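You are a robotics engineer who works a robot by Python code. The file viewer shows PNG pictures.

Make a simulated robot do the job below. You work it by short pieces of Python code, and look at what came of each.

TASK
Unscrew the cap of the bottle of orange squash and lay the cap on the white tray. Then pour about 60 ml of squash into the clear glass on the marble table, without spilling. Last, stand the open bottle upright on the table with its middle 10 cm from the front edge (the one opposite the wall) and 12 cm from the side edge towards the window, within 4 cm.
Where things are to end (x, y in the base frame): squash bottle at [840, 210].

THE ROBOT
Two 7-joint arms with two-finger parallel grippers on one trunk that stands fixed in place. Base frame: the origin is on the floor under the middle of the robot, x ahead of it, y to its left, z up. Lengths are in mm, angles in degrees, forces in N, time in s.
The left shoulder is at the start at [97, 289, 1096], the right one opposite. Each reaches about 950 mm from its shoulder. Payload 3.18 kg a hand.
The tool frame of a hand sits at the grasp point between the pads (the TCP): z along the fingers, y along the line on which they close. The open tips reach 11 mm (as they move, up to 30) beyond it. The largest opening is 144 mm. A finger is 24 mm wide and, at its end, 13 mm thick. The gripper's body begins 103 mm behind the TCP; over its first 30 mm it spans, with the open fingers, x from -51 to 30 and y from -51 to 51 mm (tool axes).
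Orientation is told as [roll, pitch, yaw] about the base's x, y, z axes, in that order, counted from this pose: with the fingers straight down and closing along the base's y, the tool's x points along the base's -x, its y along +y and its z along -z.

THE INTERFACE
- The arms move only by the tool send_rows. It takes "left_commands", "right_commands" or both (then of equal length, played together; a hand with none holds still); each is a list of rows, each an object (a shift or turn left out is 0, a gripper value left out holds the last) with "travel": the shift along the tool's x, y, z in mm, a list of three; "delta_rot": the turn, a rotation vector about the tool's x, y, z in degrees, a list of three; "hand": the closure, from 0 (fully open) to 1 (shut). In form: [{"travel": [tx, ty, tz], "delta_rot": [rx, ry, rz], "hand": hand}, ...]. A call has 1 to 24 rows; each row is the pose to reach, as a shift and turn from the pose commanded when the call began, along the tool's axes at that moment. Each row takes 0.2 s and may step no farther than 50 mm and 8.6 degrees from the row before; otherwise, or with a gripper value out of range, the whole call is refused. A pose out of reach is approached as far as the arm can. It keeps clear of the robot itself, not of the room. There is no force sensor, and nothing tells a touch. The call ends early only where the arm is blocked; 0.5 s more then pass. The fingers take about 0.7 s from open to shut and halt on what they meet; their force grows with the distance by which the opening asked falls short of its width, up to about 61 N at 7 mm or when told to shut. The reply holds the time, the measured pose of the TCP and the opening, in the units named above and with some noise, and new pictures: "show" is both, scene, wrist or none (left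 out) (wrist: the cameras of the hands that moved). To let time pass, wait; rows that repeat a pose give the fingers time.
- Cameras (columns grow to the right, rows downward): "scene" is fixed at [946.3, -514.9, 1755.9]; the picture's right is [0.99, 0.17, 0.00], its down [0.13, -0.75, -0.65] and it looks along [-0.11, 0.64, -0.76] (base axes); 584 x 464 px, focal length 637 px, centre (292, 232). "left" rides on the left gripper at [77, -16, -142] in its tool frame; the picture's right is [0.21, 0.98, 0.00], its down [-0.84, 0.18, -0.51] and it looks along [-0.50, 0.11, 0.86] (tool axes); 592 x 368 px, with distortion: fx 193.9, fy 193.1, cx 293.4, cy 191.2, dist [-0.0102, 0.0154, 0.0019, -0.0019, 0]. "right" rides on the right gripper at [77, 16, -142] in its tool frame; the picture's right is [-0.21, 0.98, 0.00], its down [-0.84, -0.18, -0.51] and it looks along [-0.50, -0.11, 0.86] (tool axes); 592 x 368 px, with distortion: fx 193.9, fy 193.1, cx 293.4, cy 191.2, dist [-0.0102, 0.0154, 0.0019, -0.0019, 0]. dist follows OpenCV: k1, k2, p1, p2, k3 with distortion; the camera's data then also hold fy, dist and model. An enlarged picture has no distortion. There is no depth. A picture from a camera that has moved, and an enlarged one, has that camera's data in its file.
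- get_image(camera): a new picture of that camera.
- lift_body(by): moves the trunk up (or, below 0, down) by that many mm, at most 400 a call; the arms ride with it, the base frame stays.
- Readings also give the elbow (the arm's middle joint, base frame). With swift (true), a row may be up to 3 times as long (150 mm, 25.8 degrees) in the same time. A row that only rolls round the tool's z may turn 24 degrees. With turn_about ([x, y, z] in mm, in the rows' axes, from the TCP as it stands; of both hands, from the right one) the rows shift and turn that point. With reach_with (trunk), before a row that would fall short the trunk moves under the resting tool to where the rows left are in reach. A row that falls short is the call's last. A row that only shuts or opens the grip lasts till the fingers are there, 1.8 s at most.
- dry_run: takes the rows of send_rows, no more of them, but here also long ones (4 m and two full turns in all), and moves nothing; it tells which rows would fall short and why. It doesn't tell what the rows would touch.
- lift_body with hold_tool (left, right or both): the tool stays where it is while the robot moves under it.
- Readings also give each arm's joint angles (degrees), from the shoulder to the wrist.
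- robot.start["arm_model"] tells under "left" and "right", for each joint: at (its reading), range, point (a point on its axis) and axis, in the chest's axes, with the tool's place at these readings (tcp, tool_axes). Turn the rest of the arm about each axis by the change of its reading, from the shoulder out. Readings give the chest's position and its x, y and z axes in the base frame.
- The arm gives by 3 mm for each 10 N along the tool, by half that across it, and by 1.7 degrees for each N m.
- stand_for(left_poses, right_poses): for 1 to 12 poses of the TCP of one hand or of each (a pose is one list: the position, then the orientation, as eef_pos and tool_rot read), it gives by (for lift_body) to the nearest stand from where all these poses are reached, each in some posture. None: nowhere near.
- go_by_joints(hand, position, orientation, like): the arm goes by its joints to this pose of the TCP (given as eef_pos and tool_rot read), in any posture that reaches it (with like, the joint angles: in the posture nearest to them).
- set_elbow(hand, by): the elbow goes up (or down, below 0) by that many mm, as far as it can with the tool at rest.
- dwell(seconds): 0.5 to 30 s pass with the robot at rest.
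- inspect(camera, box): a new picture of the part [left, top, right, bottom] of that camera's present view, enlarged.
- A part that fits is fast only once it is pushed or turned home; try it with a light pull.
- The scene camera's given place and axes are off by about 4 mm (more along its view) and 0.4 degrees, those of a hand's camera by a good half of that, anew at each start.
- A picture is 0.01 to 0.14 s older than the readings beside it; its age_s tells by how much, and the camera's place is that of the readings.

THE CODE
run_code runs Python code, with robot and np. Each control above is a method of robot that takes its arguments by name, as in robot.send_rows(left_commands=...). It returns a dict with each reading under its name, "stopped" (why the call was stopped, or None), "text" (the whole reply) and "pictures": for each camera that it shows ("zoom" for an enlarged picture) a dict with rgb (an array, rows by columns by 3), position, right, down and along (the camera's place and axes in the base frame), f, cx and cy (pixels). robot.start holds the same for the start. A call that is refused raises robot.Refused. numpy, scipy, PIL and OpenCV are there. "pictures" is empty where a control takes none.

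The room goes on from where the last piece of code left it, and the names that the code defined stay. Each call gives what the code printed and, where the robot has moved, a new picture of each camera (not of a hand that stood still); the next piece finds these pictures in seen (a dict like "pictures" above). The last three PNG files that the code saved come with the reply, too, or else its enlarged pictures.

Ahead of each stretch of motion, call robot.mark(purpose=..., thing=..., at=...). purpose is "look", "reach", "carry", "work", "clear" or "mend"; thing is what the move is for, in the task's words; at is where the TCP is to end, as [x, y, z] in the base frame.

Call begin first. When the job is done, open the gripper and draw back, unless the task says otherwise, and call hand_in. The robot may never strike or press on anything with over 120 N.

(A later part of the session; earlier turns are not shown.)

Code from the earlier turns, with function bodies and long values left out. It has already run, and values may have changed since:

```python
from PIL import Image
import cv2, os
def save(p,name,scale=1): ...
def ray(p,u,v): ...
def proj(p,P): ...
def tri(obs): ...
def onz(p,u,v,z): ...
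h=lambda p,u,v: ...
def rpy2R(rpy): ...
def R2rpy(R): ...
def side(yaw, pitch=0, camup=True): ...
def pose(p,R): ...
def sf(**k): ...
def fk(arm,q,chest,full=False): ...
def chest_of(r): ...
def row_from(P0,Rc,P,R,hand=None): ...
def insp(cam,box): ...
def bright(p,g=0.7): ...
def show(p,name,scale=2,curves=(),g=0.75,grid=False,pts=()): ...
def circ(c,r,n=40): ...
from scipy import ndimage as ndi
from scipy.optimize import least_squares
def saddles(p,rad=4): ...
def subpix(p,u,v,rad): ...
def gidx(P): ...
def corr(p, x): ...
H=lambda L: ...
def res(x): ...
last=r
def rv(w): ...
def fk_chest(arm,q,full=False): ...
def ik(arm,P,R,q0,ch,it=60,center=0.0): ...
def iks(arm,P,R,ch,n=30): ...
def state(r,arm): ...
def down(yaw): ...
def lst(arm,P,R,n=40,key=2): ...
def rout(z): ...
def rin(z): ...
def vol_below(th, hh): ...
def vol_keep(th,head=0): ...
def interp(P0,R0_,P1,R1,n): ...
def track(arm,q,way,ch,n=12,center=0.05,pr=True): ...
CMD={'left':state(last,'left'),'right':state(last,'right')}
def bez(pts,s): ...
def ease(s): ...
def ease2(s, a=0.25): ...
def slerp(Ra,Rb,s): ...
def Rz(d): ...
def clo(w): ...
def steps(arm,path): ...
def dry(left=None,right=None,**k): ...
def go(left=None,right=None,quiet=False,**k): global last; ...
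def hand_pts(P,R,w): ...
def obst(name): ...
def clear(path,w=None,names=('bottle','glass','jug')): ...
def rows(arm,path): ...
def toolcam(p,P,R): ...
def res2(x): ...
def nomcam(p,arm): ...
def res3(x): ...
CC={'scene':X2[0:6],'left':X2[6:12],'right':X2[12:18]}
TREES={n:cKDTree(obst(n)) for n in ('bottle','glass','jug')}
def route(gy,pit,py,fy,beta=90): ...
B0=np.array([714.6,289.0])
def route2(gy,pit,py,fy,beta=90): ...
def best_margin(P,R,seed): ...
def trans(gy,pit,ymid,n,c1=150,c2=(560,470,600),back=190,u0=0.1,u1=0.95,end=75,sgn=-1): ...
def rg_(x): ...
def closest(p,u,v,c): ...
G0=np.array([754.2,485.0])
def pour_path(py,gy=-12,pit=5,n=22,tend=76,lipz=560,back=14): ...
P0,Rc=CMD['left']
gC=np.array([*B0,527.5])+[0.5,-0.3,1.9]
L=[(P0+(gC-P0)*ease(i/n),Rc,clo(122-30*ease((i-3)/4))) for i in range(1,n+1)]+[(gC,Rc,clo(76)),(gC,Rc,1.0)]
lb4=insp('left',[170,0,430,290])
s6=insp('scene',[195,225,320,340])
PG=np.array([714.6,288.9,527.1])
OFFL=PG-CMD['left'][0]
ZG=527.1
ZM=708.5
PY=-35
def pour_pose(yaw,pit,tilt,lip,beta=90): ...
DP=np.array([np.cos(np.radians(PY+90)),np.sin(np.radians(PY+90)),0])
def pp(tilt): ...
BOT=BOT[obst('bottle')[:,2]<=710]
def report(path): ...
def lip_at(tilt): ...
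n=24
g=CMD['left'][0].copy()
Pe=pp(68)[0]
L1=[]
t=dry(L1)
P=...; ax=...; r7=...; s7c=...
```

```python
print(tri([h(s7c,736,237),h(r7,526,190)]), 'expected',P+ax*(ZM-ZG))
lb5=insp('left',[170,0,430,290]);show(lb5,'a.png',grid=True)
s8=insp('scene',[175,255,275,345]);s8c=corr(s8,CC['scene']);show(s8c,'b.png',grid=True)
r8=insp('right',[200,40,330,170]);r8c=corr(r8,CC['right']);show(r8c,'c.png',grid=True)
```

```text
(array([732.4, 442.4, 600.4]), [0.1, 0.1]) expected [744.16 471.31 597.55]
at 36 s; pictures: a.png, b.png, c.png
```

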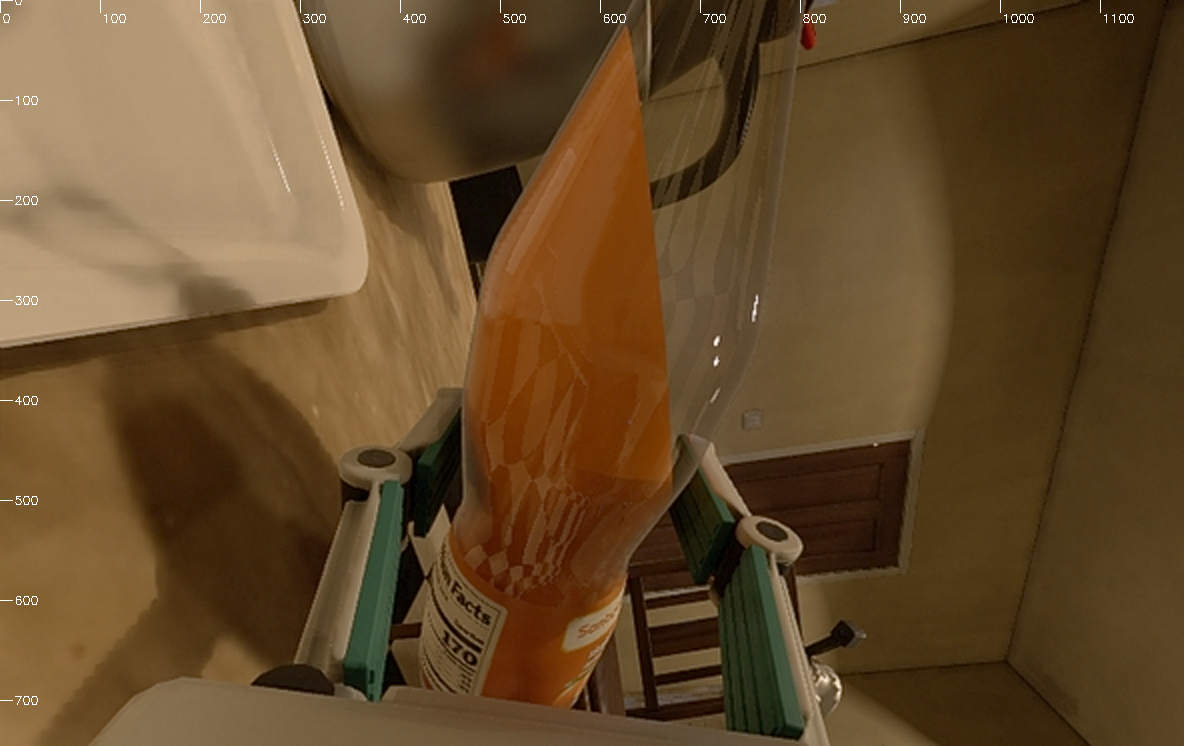

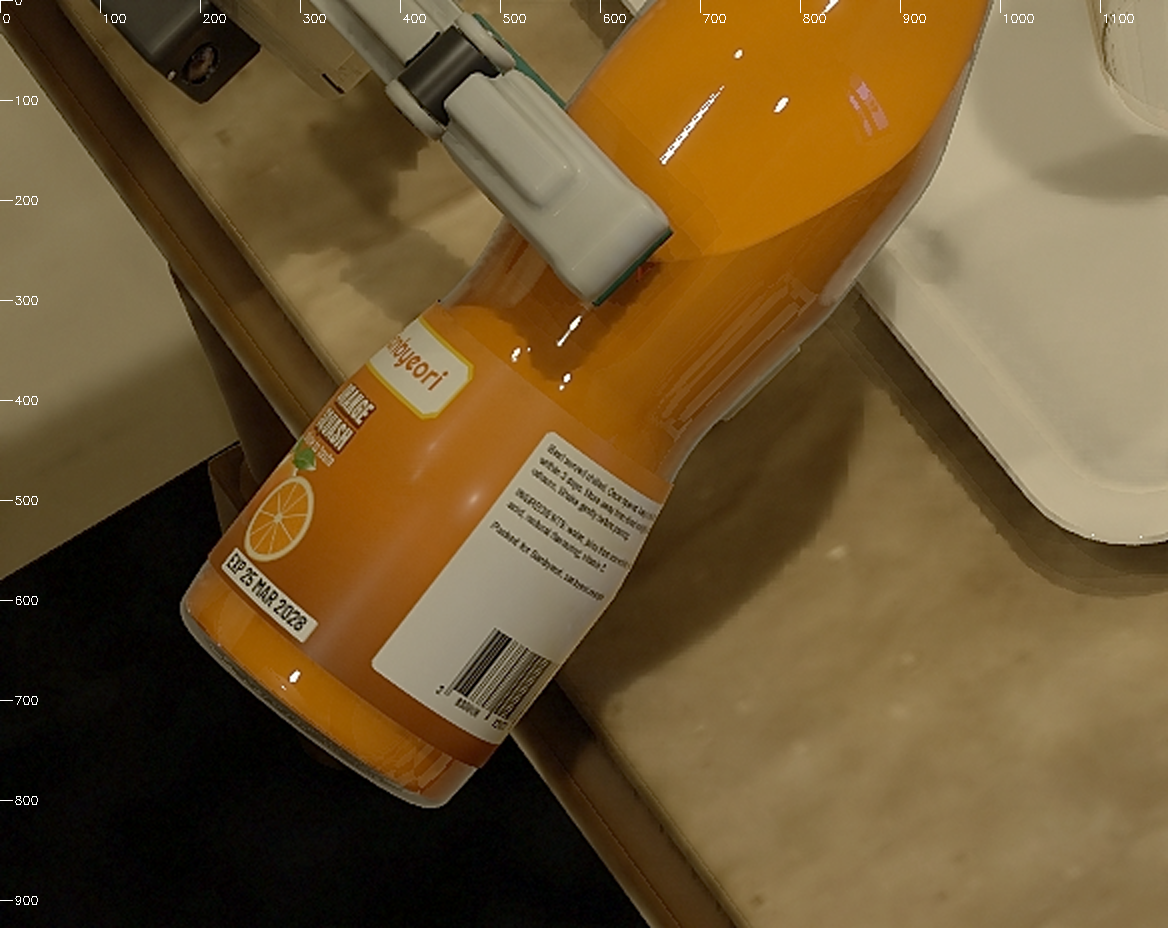

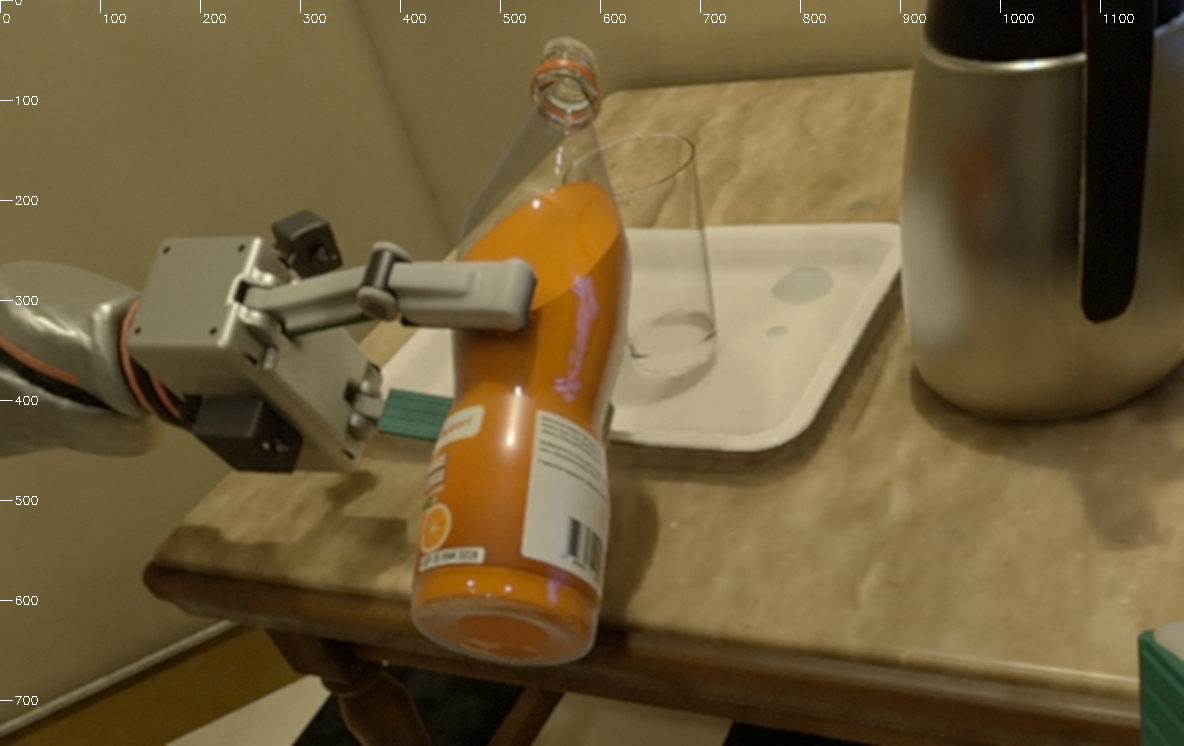

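```python
print('base',tri([h(s8c,305,712),h(r8c,505,630)]))
prof2=np.array([(426,33),(428,37),(432,38.8),(437,39.2),(488,39.2),(497,38),(505,36.3),(515,33.8),(527,32.3),(535,32.9),(545,34.9),(555,36.4),(570,38.2),(585,38.7),(600,38.2),(610,37.4),(620,35),(630,31),(640,27.3),(650,23.7),(660,20.2),(670,16.8),(678,13.8),(684,12.8),(708.5,12.8)])
ZZ=np.arange(426,708.6,0.5);RR=np.interp(ZZ,prof2[:,0],prof2[:,1])
def sil_res(p,uv,M,a):
    # signed gap between a pixel's ray and the surface of revolution with mouth M and axis a
    o,d=ray(p,*uv);c=M[None]+(ZZ-ZM)[:,None]*a[None]
    t=np.linspace(-60,60,241)+0;out=[]
    s0=np.linalg.lstsq(np.stack([d,-a],1),M-o,rcond=None)[0][0]
    X_=o+(s0+np.linspace(-150,150,601))[:,None]*d
    z=(X_-M)@a+ZM;rad=np.linalg.norm((X_-M)-np.outer(z-ZM,a),axis=1)
    g=np.maximum(rad-np.interp(z,ZZ,RR),np.maximum(426-z,z-ZM))
    return g.min()
silo=[(s8c,H([(186,590),(260,490),(335,395),(400,335),(470,277),(510,205),(570,108),(640,18),(985,20),(940,165),(870,262),(790,350),(700,440),(650,525),(600,620),(530,710),(460,790),(420,805),(330,760),(230,680)])),
(s7c,H([(708,215),(763,259),(640,292),(550,340),(470,398),(712,335),(685,410)])),
(r8c,H([(413,590),(425,500),(440,440),(458,370),(470,210),(500,160),(610,165),(628,250),(620,330),(608,500),(600,600),(530,663)]))]
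def fit_bottle(silo,M0,a0):
    def f(x):
        a=np.array([np.sin(x[3])*np.cos(x[4]),np.sin(x[3])*np.sin(x[4]),np.cos(x[3])])
        return np.array([sil_res(p,uv,x[:3],a) for p,Lp in silo for uv in Lp])
    s=least_squares(f,np.r_[M0,np.arccos(a0[2]),np.arctan2(a0[1],a0[0])],diff_step=None,x_scale=[1,1,1,.01,.01],loss='soft_l1')
    x=s.x;a=np.array([np.sin(x[3])*np.cos(x[4]),np.sin(x[3])*np.sin(x[4]),np.cos(x[3])])
    print('mouth',x[:3],'tilt',np.degrees(x[3]),'az',np.degrees(x[4]),'res',f(x).round(1))
    return x[:3],a
M,a=fit_bottle(silo,np.array([732.4,442.4,600.4]),np.array([.5,.72,.47]))
P,R=state(last,'left')
print('in tool: mouth',R.T@(M-P),'axis',R.T@a,'nominal',side(-12,5).T@[0,0,1],'grip at z',ZM-(M-P)@a,'off axis',R.T@((P-M)-((P-M)@a)*a))
dn=np.array([0,0,-1.])+a[2]*a;dn/=np.linalg.norm(dn)
for z in (426,430,437,450,470,488): 
    X_=M+(z-ZM)*a+dn*np.interp(z,ZZ,RR);print(z,X_,X_[0]+X_[1])
for u,v in H([(550,668),(650,810),(745,925),(250,250)]): print(onz(s8c,u,v,426))
```

```text
base (array([596.5, 226.5, 482.5]), [0.7, 0.7])
mouth [732.68 440.98 602.19] tilt 62.54706639726088 az 56.22346473609806 res [ 0.2  0.5  0.4  0.5 -0.4 -0.1 -0.5 -0.5 -0.7  0.3 -0.6 -0.8 -0.1 -0.4  0.4  0.5 -0.7 -0.2  0.4  0.4 -0.1 -0.4 -1.1  1.8  0.5 -0.1 -0.7 -0.6 -0.8
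  0.1 -3.1 -0.8 -0.7  2.  -0.3 -2.7  0.3  0.1 -3. ]
in tool: mouth [154.13  16.2   -5.61] axis [ 0.99  0.09 -0.1 ] nominal [ 1.    0.   -0.09] grip at z 553.777768540551 off axis [ -0.88  -2.04 -10.3 ]
426 [601.77 245.25 442.67] 847.0202201195899
430 [605.   250.08 440.16] 855.0776606866542
437 [608.79 255.74 442.23] 864.5257341669248
450 [615.2  265.33 448.23] 880.5281924181227
470 [625.07 280.08 457.45] 905.147358958427
488 [633.95 293.36 465.75] 927.3046088447011
[634.13 281.57 426.  ]
[666.52 247.86 426.  ]
[695.17 221.9  426.  ]
[530.99 387.24 426.  ]
at 36 s; pictures: none, as the robot has not moved
```

```python
print(rows('left',L1)[:1])
a0=insp('left',[170,0,430,290])
r=robot.dwell(seconds=1.0);last=r;print(r['text'])
a1=insp('left',[170,0,430,290]);s9=insp('scene',[175,255,275,345])
def shift(pa,pb,box):
    x0,y0,x1,y1=box
    A=cv2.cvtColor(pa['rgb'],cv2.COLOR_RGB2GRAY).astype(np.float32)[y0:y1,x0:x1];B=cv2.cvtColor(pb['rgb'],cv2.COLOR_RGB2GRAY).astype(np.float32)[y0:y1,x0:x1]
    return cv2.phaseCorrelate(A,B,cv2.createHanningWindow(A.shape[::-1],cv2.CV_32F))
print(shift(lb5,a1,(200,280,320,350)),shift(s8,s9,(100,150,330,390)))
# centre of mass along the axis by tilt
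def com(th,V):
    t=np.radians(th);z=np.arange(428,708.5,1.);r_=np.interp(z,ZZ,RR)-0.7;r_[z>684]=10.9
    s=np.linspace(-39,39,157);W=2*np.sqrt(np.maximum(r_[:,None]**2-s[None]**2,0))*0.5/1000
    Hh=z[:,None]*np.cos(t)-s[None]*np.sin(t)
    o=np.argsort(Hh.ravel());c=np.cumsum(W.ravel()[o]);k=np.searchsorted(c,V);lev=Hh.ravel()[o][k]
    m=W*(Hh<=lev);return round((m*z[:,None]).sum()/m.sum(),1),round((m*s[None]).sum()/m.sum(),1),round(lev-(ZM*np.cos(t)-10.9*np.sin(t)),1)
z=np.arange(428,611.7,.1);V0=(np.pi*(np.interp(z,ZZ,RR)-.7)**2).sum()*.1/1000;print(V0)
for th in (62.5,70,74,76,77,78,79,80,81,82): print(th,com(th,V0),com(th,V0-60))
```

```text
[{'travel': [8.724883001029514, -1.890938007492887, 79.573753855495], 'delta_rot': [25.987139241256617, 13.639369643895147, 65.02214407102409], 'hand': 1.0}]
time: 37.1
left_eef_pos: [648.5, 333.4, 529.2]
left_tool_rot: [87.8, 21.5, -130.2]
left_gripper_width: 75.2
left_joint angles: [28.7, 35.8, 2.4, 101.2, -55.1, 41.2, -46.9]
left_elbow: [127.6, 501.2, 625.1]
right_eef_pos: [625.7, -60.1, 638.4]
right_tool_rot: [0.3, 67.9, -107.8]
right_gripper_width: 122.6
right_joint angles: [84.2, 51.2, -55.6, 122.4, -108.5, 35.4, -34.9]
right_elbow: [358.4, -555.2, 716.9]
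trunk travel left (down, up): [-4.0, 365.0]
chest position: [189.6, 1.3, 924.7]
chest axes: [[0.6495, -0.0002, -0.7604], [0.0, 1.0, -0.0003], [0.7604, 0.0002, 0.6495]]
((-0.08256188745183124, -0.03511070948573547), 0.9813493557550289) ((0.09355214067485917, -1.063490703025792), 0.9978548169136048)
775.2967207307495
62.5 (np.float64(519.7), np.float64(2.4), np.float64(-30.7)) (np.float64(513.0), np.float64(3.1), np.float64(-39.4))
70 (np.float64(520.8), np.float64(2.8), np.float64(-17.1)) (np.float64(514.4), np.float64(3.7), np.float64(-24.6))
74 (np.float64(521.7), np.float64(3.1), np.float64(-9.6)) (np.float64(516.0), np.float64(4.2), np.float64(-16.0))
76 (np.float64(522.4), np.float64(3.3), np.float64(-5.7)) (np.float64(517.3), np.float64(4.6), np.float64(-11.3))
77 (np.float64(522.9), np.float64(3.4), np.float64(-3.6)) (np.float64(518.1), np.float64(4.8), np.float64(-9.0))
78 (np.float64(523.5), np.float64(3.6), np.float64(-1.4)) (np.float64(519.1), np.float64(5.0), np.float64(-6.5))
79 (np.float64(524.3), np.float64(3.7), np.float64(0.8)) (np.float64(520.3), np.float64(5.2), np.float64(-4.0))
80 (np.float64(525.3), np.float64(3.9), np.float64(3.1)) (np.float64(521.7), np.float64(5.5), np.float64(-1.4))
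81 (np.float64(526.6), np.float64(4.1), np.float64(5.5)) (np.float64(523.3), np.float64(5.8), np.float64(1.2))
82 (np.float64(528.0), np.float64(4.3), np.float64(8.0)) (np.float64(525.1), np.float64(6.0), np.float64(3.8))
at 37 s; pictures: scene, 205_zoom.png, 207_zoom.png, 208_zoom.png
```

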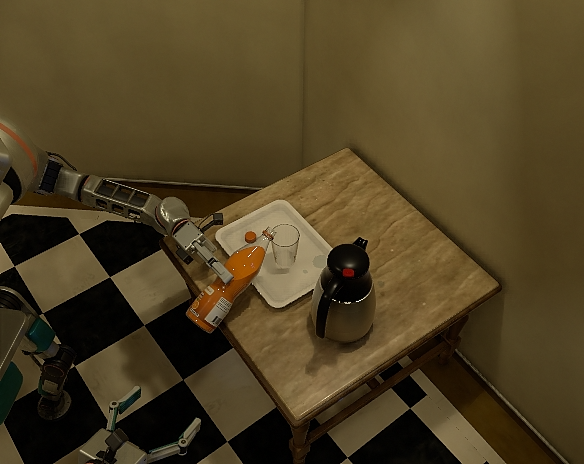

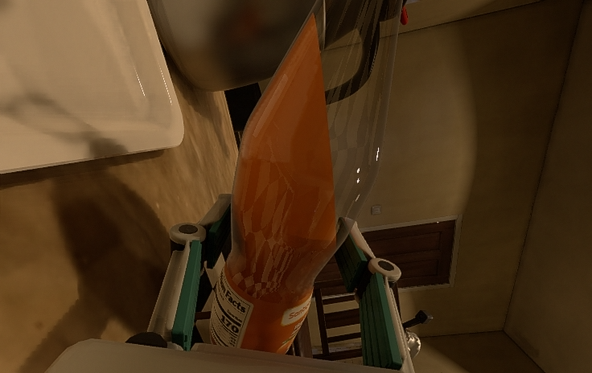

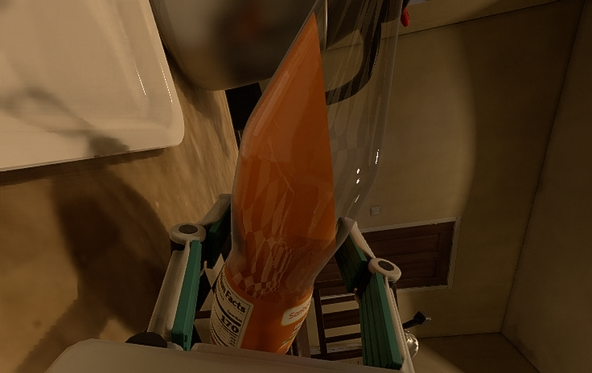

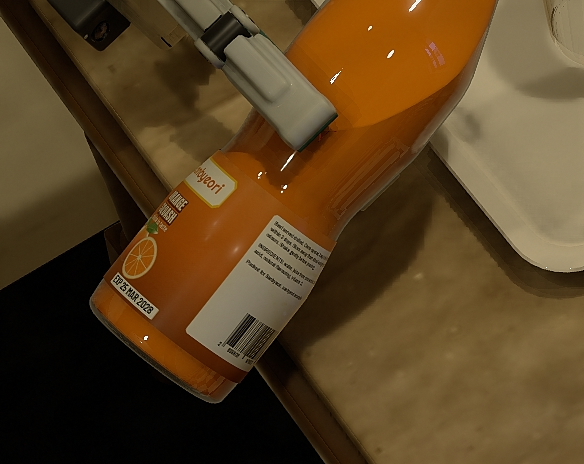

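```python
Pm=np.array([648.4,333.4,529.1]);Rm=state(r,'left')[1];Rm=slerp(Rm,R,0.5)
# bottle in the commanded hand frame
Pc,Rc=CMD['left']
MOUTH=Rc.T@(M-Pc);AX=Rc.T@a
AZ=56.2;DP=np.array([np.cos(np.radians(AZ)),np.sin(np.radians(AZ)),0]);HAX=np.cross([0,0,1],DP)
Rref=Rc.copy();T0=np.degrees(np.arccos(a[2]))
GC=np.array([754.6,484.5])
def lip_at(t): return np.array([*GC,np.interp(t,[T0,70,75.5,78],[591.5,576,563,560])])-DP*np.interp(t,[T0,70,75.5,78],[43,17,8,7])
def pp(t,lip=None):
    R_=rv(HAX*np.radians(t-T0))@Rref;a_=R_@AX
    dn=np.array([0,0,-1.])+a_[2]*a_;dn/=np.linalg.norm(dn)
    m=(lip_at(t) if lip is None else lip)-dn*12
    return m-R_@MOUTH,R_,1.0
print(pp(T0)[0]-Pc)
def bpts(p):
    a_=p[1]@AX;m=p[0]+p[1]@MOUTH;e1_=np.cross(a_,[0,1,0.]);e1_/=np.linalg.norm(e1_);e2_=np.cross(a_,e1_)
    an=np.linspace(0,2*np.pi,32,endpoint=False);cs=np.outer(np.cos(an),e1_)+np.outer(np.sin(an),e2_)
    return np.vstack([m+(z-ZM)*a_+cs*(16.5 if 685<z<697 else np.interp(z,ZZ,RR)) for z in np.r_[426,428,432,np.arange(437,708,4.),ZM]]),m,a_
def report(path):
    for p in path:
        Bp,m,a_=bpts(p);H_=hand_pts(p[0]+OFFL,p[1],75)
        ont=lambda X:X[(X[:,0]+X[:,1]>895)]
        ontray=lambda X:X[(X[:,0]+X[:,1]>1070)&(X[:,1]-X[:,0]>-440)]
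        mn=lambda X:int(X[:,2].min()) if len(X) else None
        print(p[0].round(0),'tilt',round(np.degrees(np.arccos(min(1,a_[2]))),1),'mouth',m.round(0),'B-glass',int(TREES['glass'].query(Bp)[0].min()),'B-jug',int(TREES['jug'].query(Bp)[0].min()),'H-glass',int(TREES['glass'].query(H_)[0].min()),'H-jug',int(TREES['jug'].query(H_)[0].min()),'zB',mn(ont(Bp)),mn(ontray(Bp)),'zH',mn(ont(H_)),mn(ontray(H_)))
n=11;Pe=pp(75.5)[0]
L2=[]
for i in range(1,n+1):
    t=T0+(75.5-T0)*ease(i/n)
    L2.append((Pc+(Pe-Pc)*ease(min(1,i/(n-2))),pp(t)[1],1.0))
report(L2);report([pp(t) for t in (78,80,83)])
def surf(m,a_,lev):
    # outline of the level surface in the bottle
    dn=np.array([0,0,-1.])+a_[2]*a_;dn/=np.linalg.norm(dn);sd_=np.cross(a_,dn);out=[]
    for z in np.arange(430,708,2.):
        c=m+(z-ZM)*a_;r_=np.interp(z,ZZ,RR)-.7 if z<684 else 10.9;s_=(lev-c[2])/dn[2]
        if abs(s_)<r_: w=np.sqrt(r_*r_-s_*s_);out+=[c+dn*s_+sd_*w,c+dn*s_-sd_*w]
    return np.array(out)
show(s7c,'a.png',curves=[surf(M,a,M[2]-10.9*np.sin(np.radians(T0))-30.7)])
t=dry(L2+[pp(t) for t in (78,80,83,86)])
```

```text
[-5.08  3.19 -0.04]
[649. 334. 532.] tilt 62.8 mouth [733. 442. 602.] B-glass 48 B-jug 126 H-glass 117 H-jug 153 zB 454 520 zH 462 534
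[649. 336. 532.] tilt 63.7 mouth [735. 445. 600.] B-glass 46 B-jug 125 H-glass 116 H-jug 152 zB 455 518 zH 463 533
[651. 339. 533.] tilt 64.9 mouth [737. 450. 598.] B-glass 42 B-jug 123 H-glass 114 H-jug 152 zB 457 516 zH 464 532
[652. 343. 534.] tilt 66.4 mouth [739. 455. 595.] B-glass 38 B-jug 122 H-glass 112 H-jug 151 zB 458 515 zH 464 530
[653. 347. 534.] tilt 68.1 mouth [741. 460. 591.] B-glass 34 B-jug 121 H-glass 110 H-jug 150 zB 461 512 zH 465 528
[655. 351. 535.] tilt 69.9 mouth [744. 465. 588.] B-glass 29 B-jug 120 H-glass 108 H-jug 150 zB 463 510 zH 465 525
[656. 354. 536.] tilt 71.6 mouth [746. 470. 584.] B-glass 24 B-jug 119 H-glass 106 H-jug 149 zB 466 508 zH 465 523
[657. 356. 536.] tilt 73.1 mouth [747. 473. 581.] B-glass 20 B-jug 118 H-glass 106 H-jug 149 zB 468 507 zH 466 521
[657. 357. 536.] tilt 74.4 mouth [748. 475. 578.] B-glass 18 B-jug 118 H-glass 106 H-jug 150 zB 470 507 zH 466 519
[657. 357. 536.] tilt 75.2 mouth [748. 475. 575.] B-glass 17 B-jug 118 H-glass 107 H-jug 150 zB 472 506 zH 466 518
[657. 357. 536.] tilt 75.5 mouth [748. 475. 575.] B-glass 16 B-jug 118 H-glass 107 H-jug 150 zB 473 506 zH 466 517
[657. 357. 540.] tilt 78.0 mouth [749. 477. 572.] B-glass 15 B-jug 118 H-glass 110 H-jug 151 zB 481 508 zH 469 517
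[657. 356. 545.] tilt 80.0 mouth [750. 477. 572.] B-glass 16 B-jug 118 H-glass 110 H-jug 153 zB 490 513 zH 475 519
[656. 356. 554.] tilt 83.0 mouth [750. 477. 572.] B-glass 18 B-jug 120 H-glass 111 H-jug 154 zB 503 519 zH 483 522
L steps (np.float64(8.1), np.float64(3.0))
every row is in reach
at 37 s; pictures: scene, a.png
```

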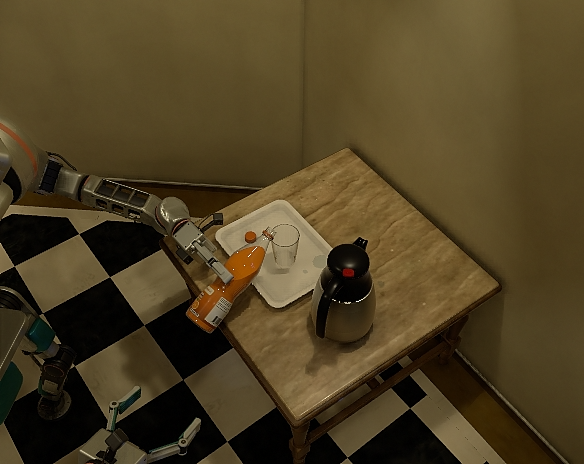

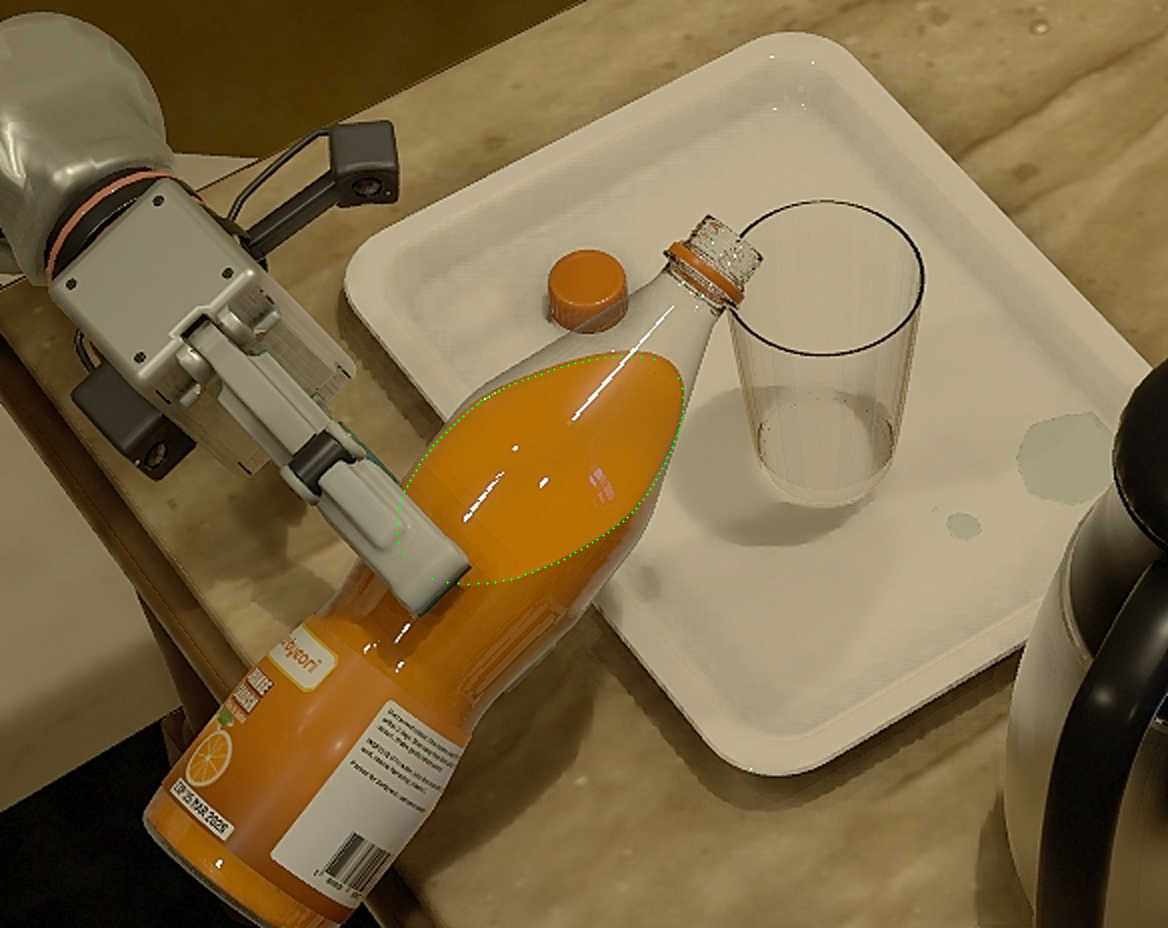

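```python
robot.mark(purpose='work',thing='pour squash into the clear glass',at=[657,357,540])
r=go(L2)
GB=[236,208,333,285]
s10=insp('scene',GB);s10c=corr(s10,CC['scene'])
Bp,m_,a_=bpts(L2[-1])
lev=m_[2]-10.9*np.sin(np.radians(75.5))+com(75.5,V0)[2]
show(s10c,'a.png',grid=True,curves=[Bp[-32:],surf(m_,a_,lev),circ([*GC,533.5],36.26),circ([*GC,464.4],28.66)])
r10=corr(insp('right',[240,35,320,110]),CC['right']);show(r10,'b.png',grid=True,curves=[Bp[-32:],circ([*GC,533.5],36.26)])
a2=insp('left',[170,0,430,290]);print(shift(a1,a2,(200,280,320,350)))
```

```text
time: 39.5
left_eef_pos: [655.6, 358.4, 534.0]
left_tool_rot: [89.3, 9.0, -130.1]
left_gripper_width: 75.2
left_joint angles: [30.5, 38.0, 2.5, 97.1, -50.3, 45.2, -39.0]
left_elbow: [138.8, 514.5, 630.9]
right_eef_pos: [625.7, -60.1, 638.4]
right_tool_rot: [0.3, 67.9, -107.8]
right_gripper_width: 122.6
right_joint angles: [84.2, 51.2, -55.6, 122.4, -108.5, 35.4, -34.9]
right_elbow: [358.4, -555.2, 716.9]
left joints allow a turn about the tool's z of: [140.0, -280.0]
trunk travel left (down, up): [-4.0, 365.0]
chest position: [189.6, 1.3, 924.7]
chest axes: [[0.6495, -0.0002, -0.7604], [0.0, 1.0, -0.0003], [0.7604, 0.0002, 0.6495]]
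left err [-1.51  1.6  -2.41] [ 0.08  0.16 -0.08]
right err [ 0.7 -0.1 -1.6] [-0.13 -0.08 -0.08]
((0.02070167001991763, 0.05676293534858701), 0.7705683805324414)
at 40 s; pictures: scene, left, a.png, b.png
```

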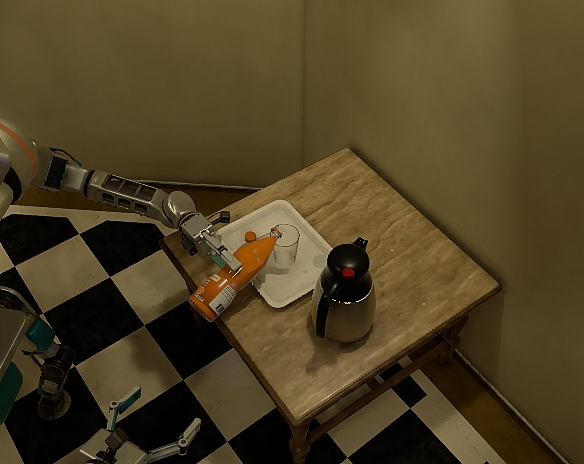

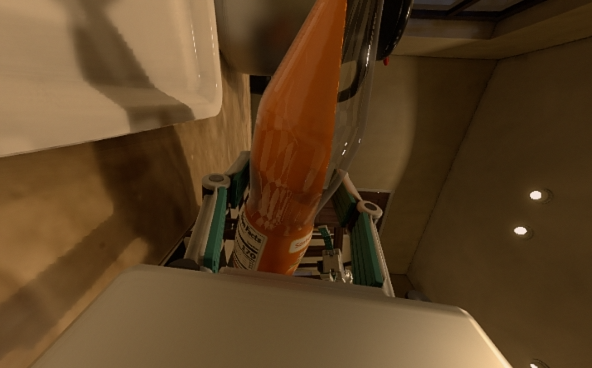

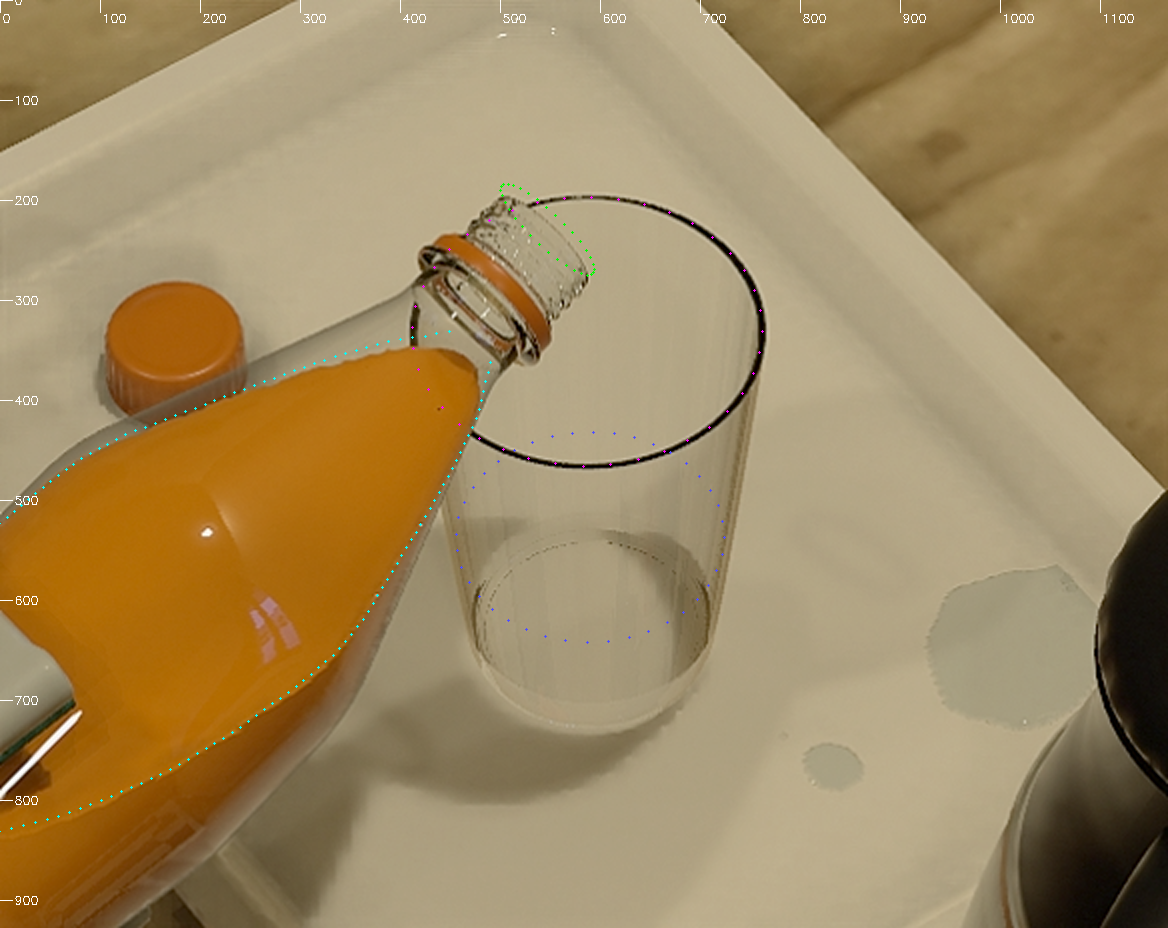

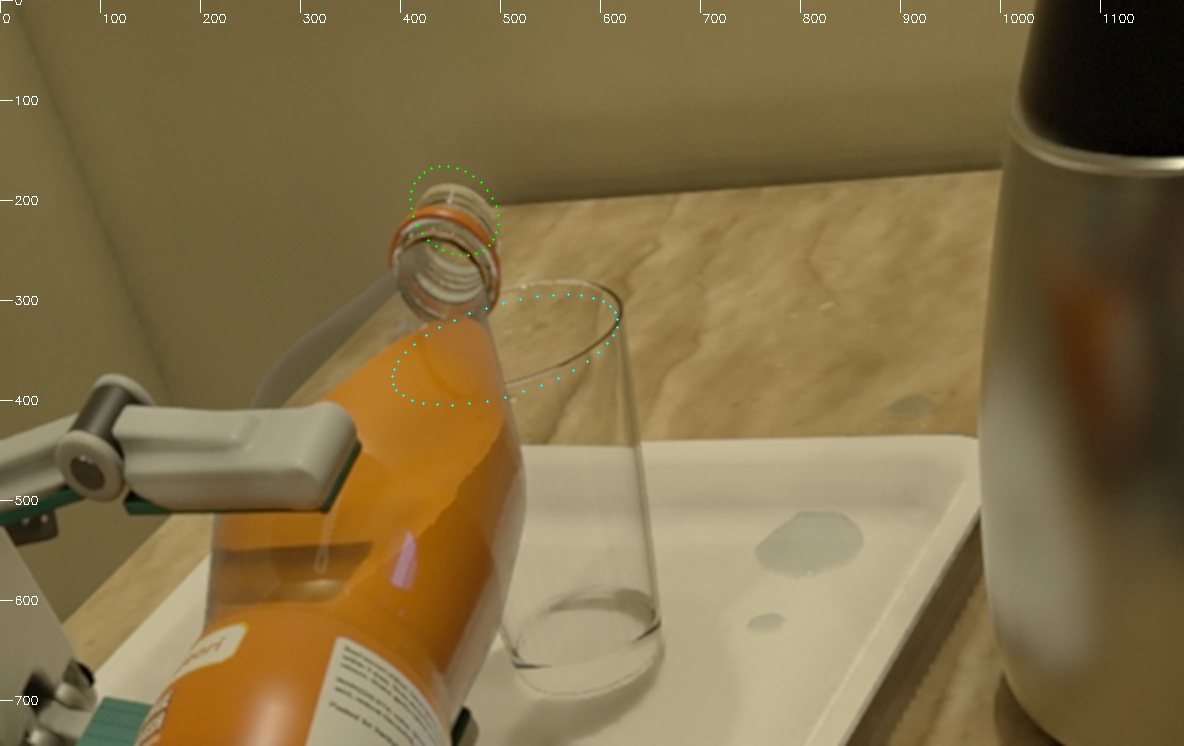

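```python
r10r=insp('right',[240,35,320,110])
rp=H([(621,308),(565,279),(510,384),(570,361),(600,341),(510,288),(605,289)])
def f(x):
    pc=corr(r10r,CC['right']+np.r_[0,0,0,x[0],x[1],0]);return [np.linalg.norm(onz(pc,u,v,533.5)[:2]-GC)-36.26 for u,v in rp]
s=least_squares(f,[0,0]);print(s.x,np.round(f(s.x),1))
CR=CC['right']+np.r_[0,0,0,s.x[0],s.x[1],0]
r10c=corr(r10r,CR)
Mn,e=tri([h(s10c,546.5,238),h(r10c,454,228)]);print(Mn,e,'planned',m_)
silo2=[(corr(s8,CC['scene']),silo[0][1]),(s7c,silo[1][1]),(corr(r8,CR),silo[2][1])]
M2,a2_=fit_bottle(silo2,M,a)
# level reader
def vol_at(z): r_=26.2+0.097*(z-439);return np.pi/(3*0.097)*(r_**3-26.2**3)/1000
rimu=H([(412.5,333),(587,196),(763,333),(588,466)])
s=least_squares(lambda c:[np.linalg.norm(onz(s10c,u,v,533.5)[:2]-c[:2])-c[2] for u,v in rimu],[754,484,36]);GS=s.x[:2];print(s.x)
cols=np.arange(290,345,3);levels=np.arange(439,490,0.25)
TOP=np.zeros((len(levels),len(cols)))
for i,z in enumerate(levels):
    uv=proj(s10c,circ([*GS,z],26.2+0.097*(z-439),200));c=uv.mean(0);b=uv[uv[:,1]<c[1]];b=b[np.argsort(b[:,0])]
    TOP[i]=np.interp(cols,b[:,0],b[:,1])
def omask(p):
    I=p['rgb'].astype(float);return ((I[...,0]-I[...,2])>0.62*I[...,0])&(I[...,0]>70)&((I[...,0]-I[...,1])>0.25*I[...,0])
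def read_level(p):
    m=omask(p);zs2=[]
    for j,c in enumerate(cols):
        col=m[190:365,c-1:c+2].mean(1)>0.5
        col=ndi.binary_closing(col,np.ones(7))
        lab,n_=ndi.label(col)
        if n_==0: zs2.append(439);continue
        k=np.argmax([(lab==q).sum() for q in range(1,n_+1)])+1;idx=np.nonzero(lab==k)[0]
        if len(idx)<25: zs2.append(439);continue
        zs2.append(np.interp(-(190+idx[0]-0.5),-TOP[:,j],levels))
    z=float(np.median(zs2));return z,vol_at(z),int(m[150:365,278:370].sum())
print(read_level(s10),omask(s10)[300,100],s10['rgb'][300,100],s10['rgb'][320,300])
import time;t0=time.time();p=insp('scene',GB);t1=time.time();read_level(p);print(t1-t0,time.time()-t1)
```

```text
[-0.29 -0.13] [-0.1  1.1  0.5  0.4  0.1  0.1 -0.8]
[746.8 480.7 565.9] [0.5, 0.5] planned [748.48 475.35 574.62]
mouth [732.06 443.01 599.22] tilt 63.18680504365135 az 56.511293879366534 res [-0.1  0.2  0.2  0.3 -0.5 -0.2 -0.5 -0.5 -0.6  0.4 -0.5 -0.7  0.1 -0.2  0.7  0.7 -0.4  0.   0.6  0.6  0.1 -0.1 -1.   1.9  0.5  0.  -0.6 -0.2 -0.4
 -0.  -2.2 -0.6 -0.7  1.  -1.2 -3.1 -0.5 -0.4 -0.7]
[754.76 484.59  36.36]
(439.0, 0.0, 9) True [151  79   3] [147 131  97]
2.0485877990722656 0.025374412536621094
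at 40 s; pictures: 217_zoom.png, 218_zoom.png
```

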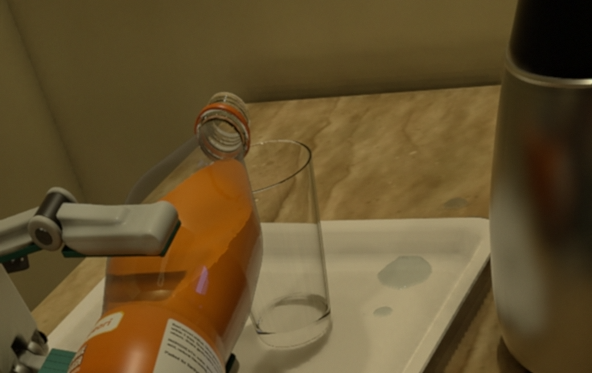

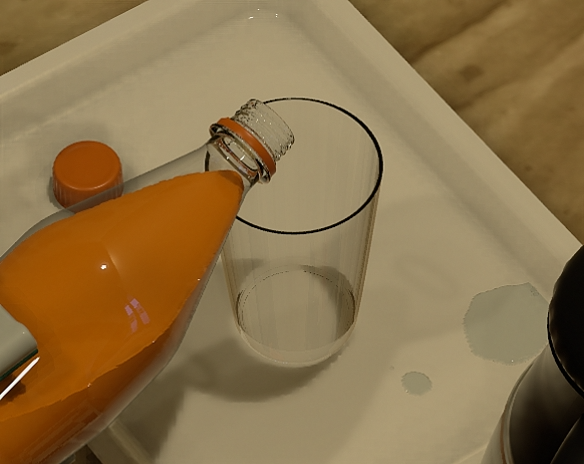

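```python
def lip_at(t): return np.array([*GC,563.])-DP*8
TH=75.5;LOG=[];PICS=[]
def tilt_to(t1,n):
    global TH
    r=go([pp(TH+(t1-TH)*i/n) for i in range(1,n+1)],quiet=True);TH=t1;return r
def look(r):
    p=insp('scene',GB);z,V,cnt=read_level(p);PICS.append(p);LOG.append((r['time'],TH,round(z,1),round(V,1),cnt,r['left_gripper_width']));print(LOG[-1]);return V,cnt
def montage(ps,name):
    T_=[bright(p)[70:390,190:410] for p in ps[-10:]]
    while len(T_)%5: T_.append(np.zeros_like(T_[0]))
    Image.fromarray(np.vstack([np.hstack(T_[i:i+5]) for i in range(0,len(T_),5)])).save(name)
robot.mark(purpose='work',thing='pour squash into the clear glass',at=[656,356,547])
V,cnt=look(tilt_to(77.4,4))
while V<1 and cnt<80 and TH<80.9:
    V,cnt=look(tilt_to(TH+0.55,2))
TD=TH
if V<8: V,cnt=look(tilt_to(TH+0.5,2))
p=insp('scene',GB);PICS.append(p);print(read_level(p))
montage(PICS,'a.png');show(p,'b.png',grid=True)
```

```text
(41.5, 77.4, 439.0, 0.0, 14, 75.2)
(43.0, 77.95, 439.0, 0.0, 357, 75.2)
(43.8, 78.45, 439.0, 0.0, 3312, 75.2)
(439.0, 0.0, 3889)
at 44 s; pictures: scene, left, a.png, b.png
```

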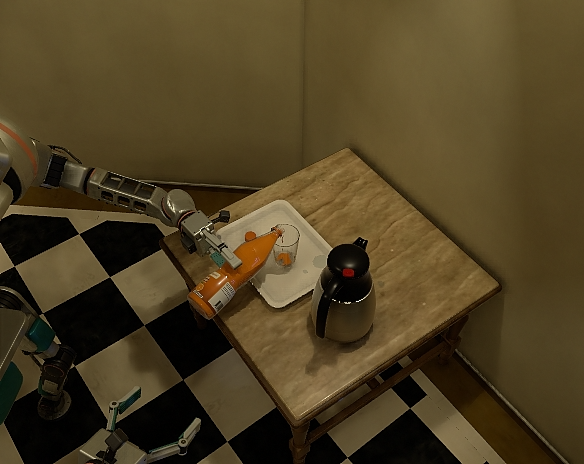

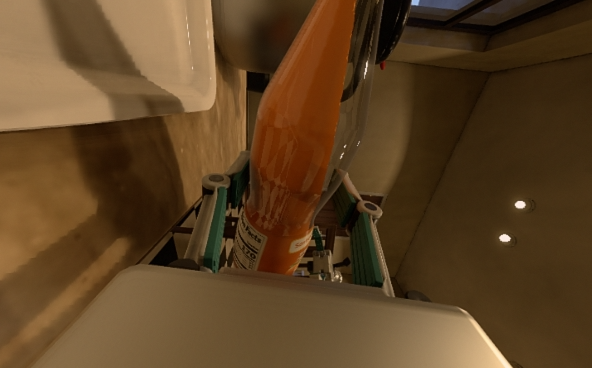

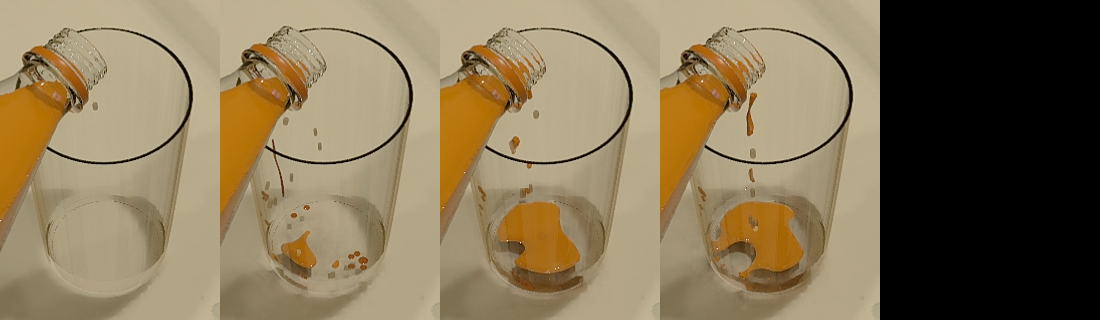

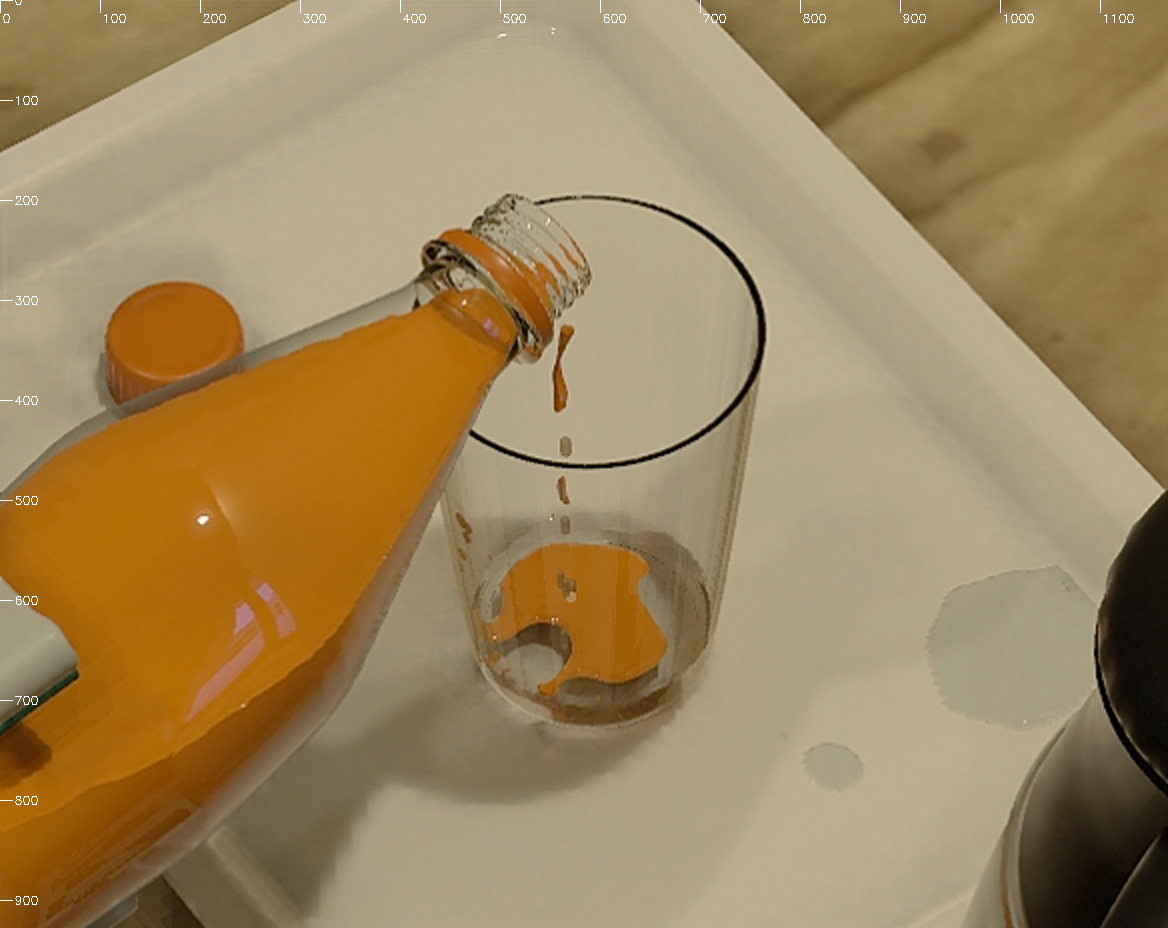

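```python
robot.mark(purpose='work',thing='pour squash into the clear glass',at=[656,356,546])
PICS=[];hist=[]
r=tilt_to(79.5,2)
for it in range(25):
    V,cnt=look(r);hist.append((r['time'],V))
    if len(hist)>=3: q=(hist[-1][1]-hist[-3][1])/(hist[-1][0]-hist[-3][0])
    elif len(hist)==2: q=(hist[-1][1]-hist[-2][1])/(hist[-1][0]-hist[-2][0])
    else: q=5
    if V+max(q,2)*1.2>=55.5: break
    want=7 if V<35 else 5
    dth=0.3 if q<want else (0.1 if q<want+3 else 0.0)
    if TH+dth>81.0: dth=0
    r=tilt_to(TH+dth,2) if dth>0 else robot.dwell(seconds=0.5)
r=go([pp(TH-2.0),pp(TH-3.6),pp(75.8),pp(75.5)],quiet=True);TH=75.5
look(r)
r=robot.dwell(seconds=1.0);last=r;look(r)
montage(PICS,'a.png')
pc=corr(PICS[-1],CC['scene']);show(pc,'b.png',grid=True,curves=[circ([*GS,464.4],28.66)])
a3=insp('left',[170,0,430,290])
Image.fromarray(np.hstack([bright(a2)[:,170:450],bright(a3)[:,170:450]])).resize((1120,746),Image.BICUBIC).save('c.png')
print(r['text'])
```

```text
(44.8, 79.5, 445.9, 15.2, 7551, 75.2)
(45.6, 79.8, 449.0, 22.3, 8201, 75.2)
(46.1, 79.89999999999999, 448.3, 20.7, 8168, 75.2)
(46.9, 80.19999999999999, 455.4, 37.6, 8835, 75.2)
(47.5, 80.19999999999999, 458.8, 45.9, 9115, 75.2)
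(48.8, 75.5, 459.9, 48.7, 8790, 75.2)
(49.8, 75.5, 459.7, 48.3, 8795, 75.2)
time: 49.8
left_eef_pos: [658.0, 359.7, 533.1]
left_tool_rot: [89.5, 8.8, -129.9]
left_gripper_width: 75.2
left_joint angles: [30.6, 37.9, 2.4, 96.9, -50.1, 45.3, -39.1]
left_elbow: [140.4, 512.0, 630.2]
right_eef_pos: [625.7, -60.1, 638.4]
right_tool_rot: [0.3, 67.9, -107.8]
right_gripper_width: 122.9
right_joint angles: [84.2, 51.2, -55.6, 122.4, -108.5, 35.4, -34.9]
right_elbow: [358.4, -555.2, 716.9]
trunk travel left (down, up): [-4.0, 365.0]
chest position: [189.5, 1.3, 924.7]
chest axes: [[0.6495, -0.0002, -0.7604], [0.0, 1.0, -0.0003], [0.7604, 0.0002, 0.6495]]
at 50 s; pictures: scene, left, a.png, b.png, c.png
```

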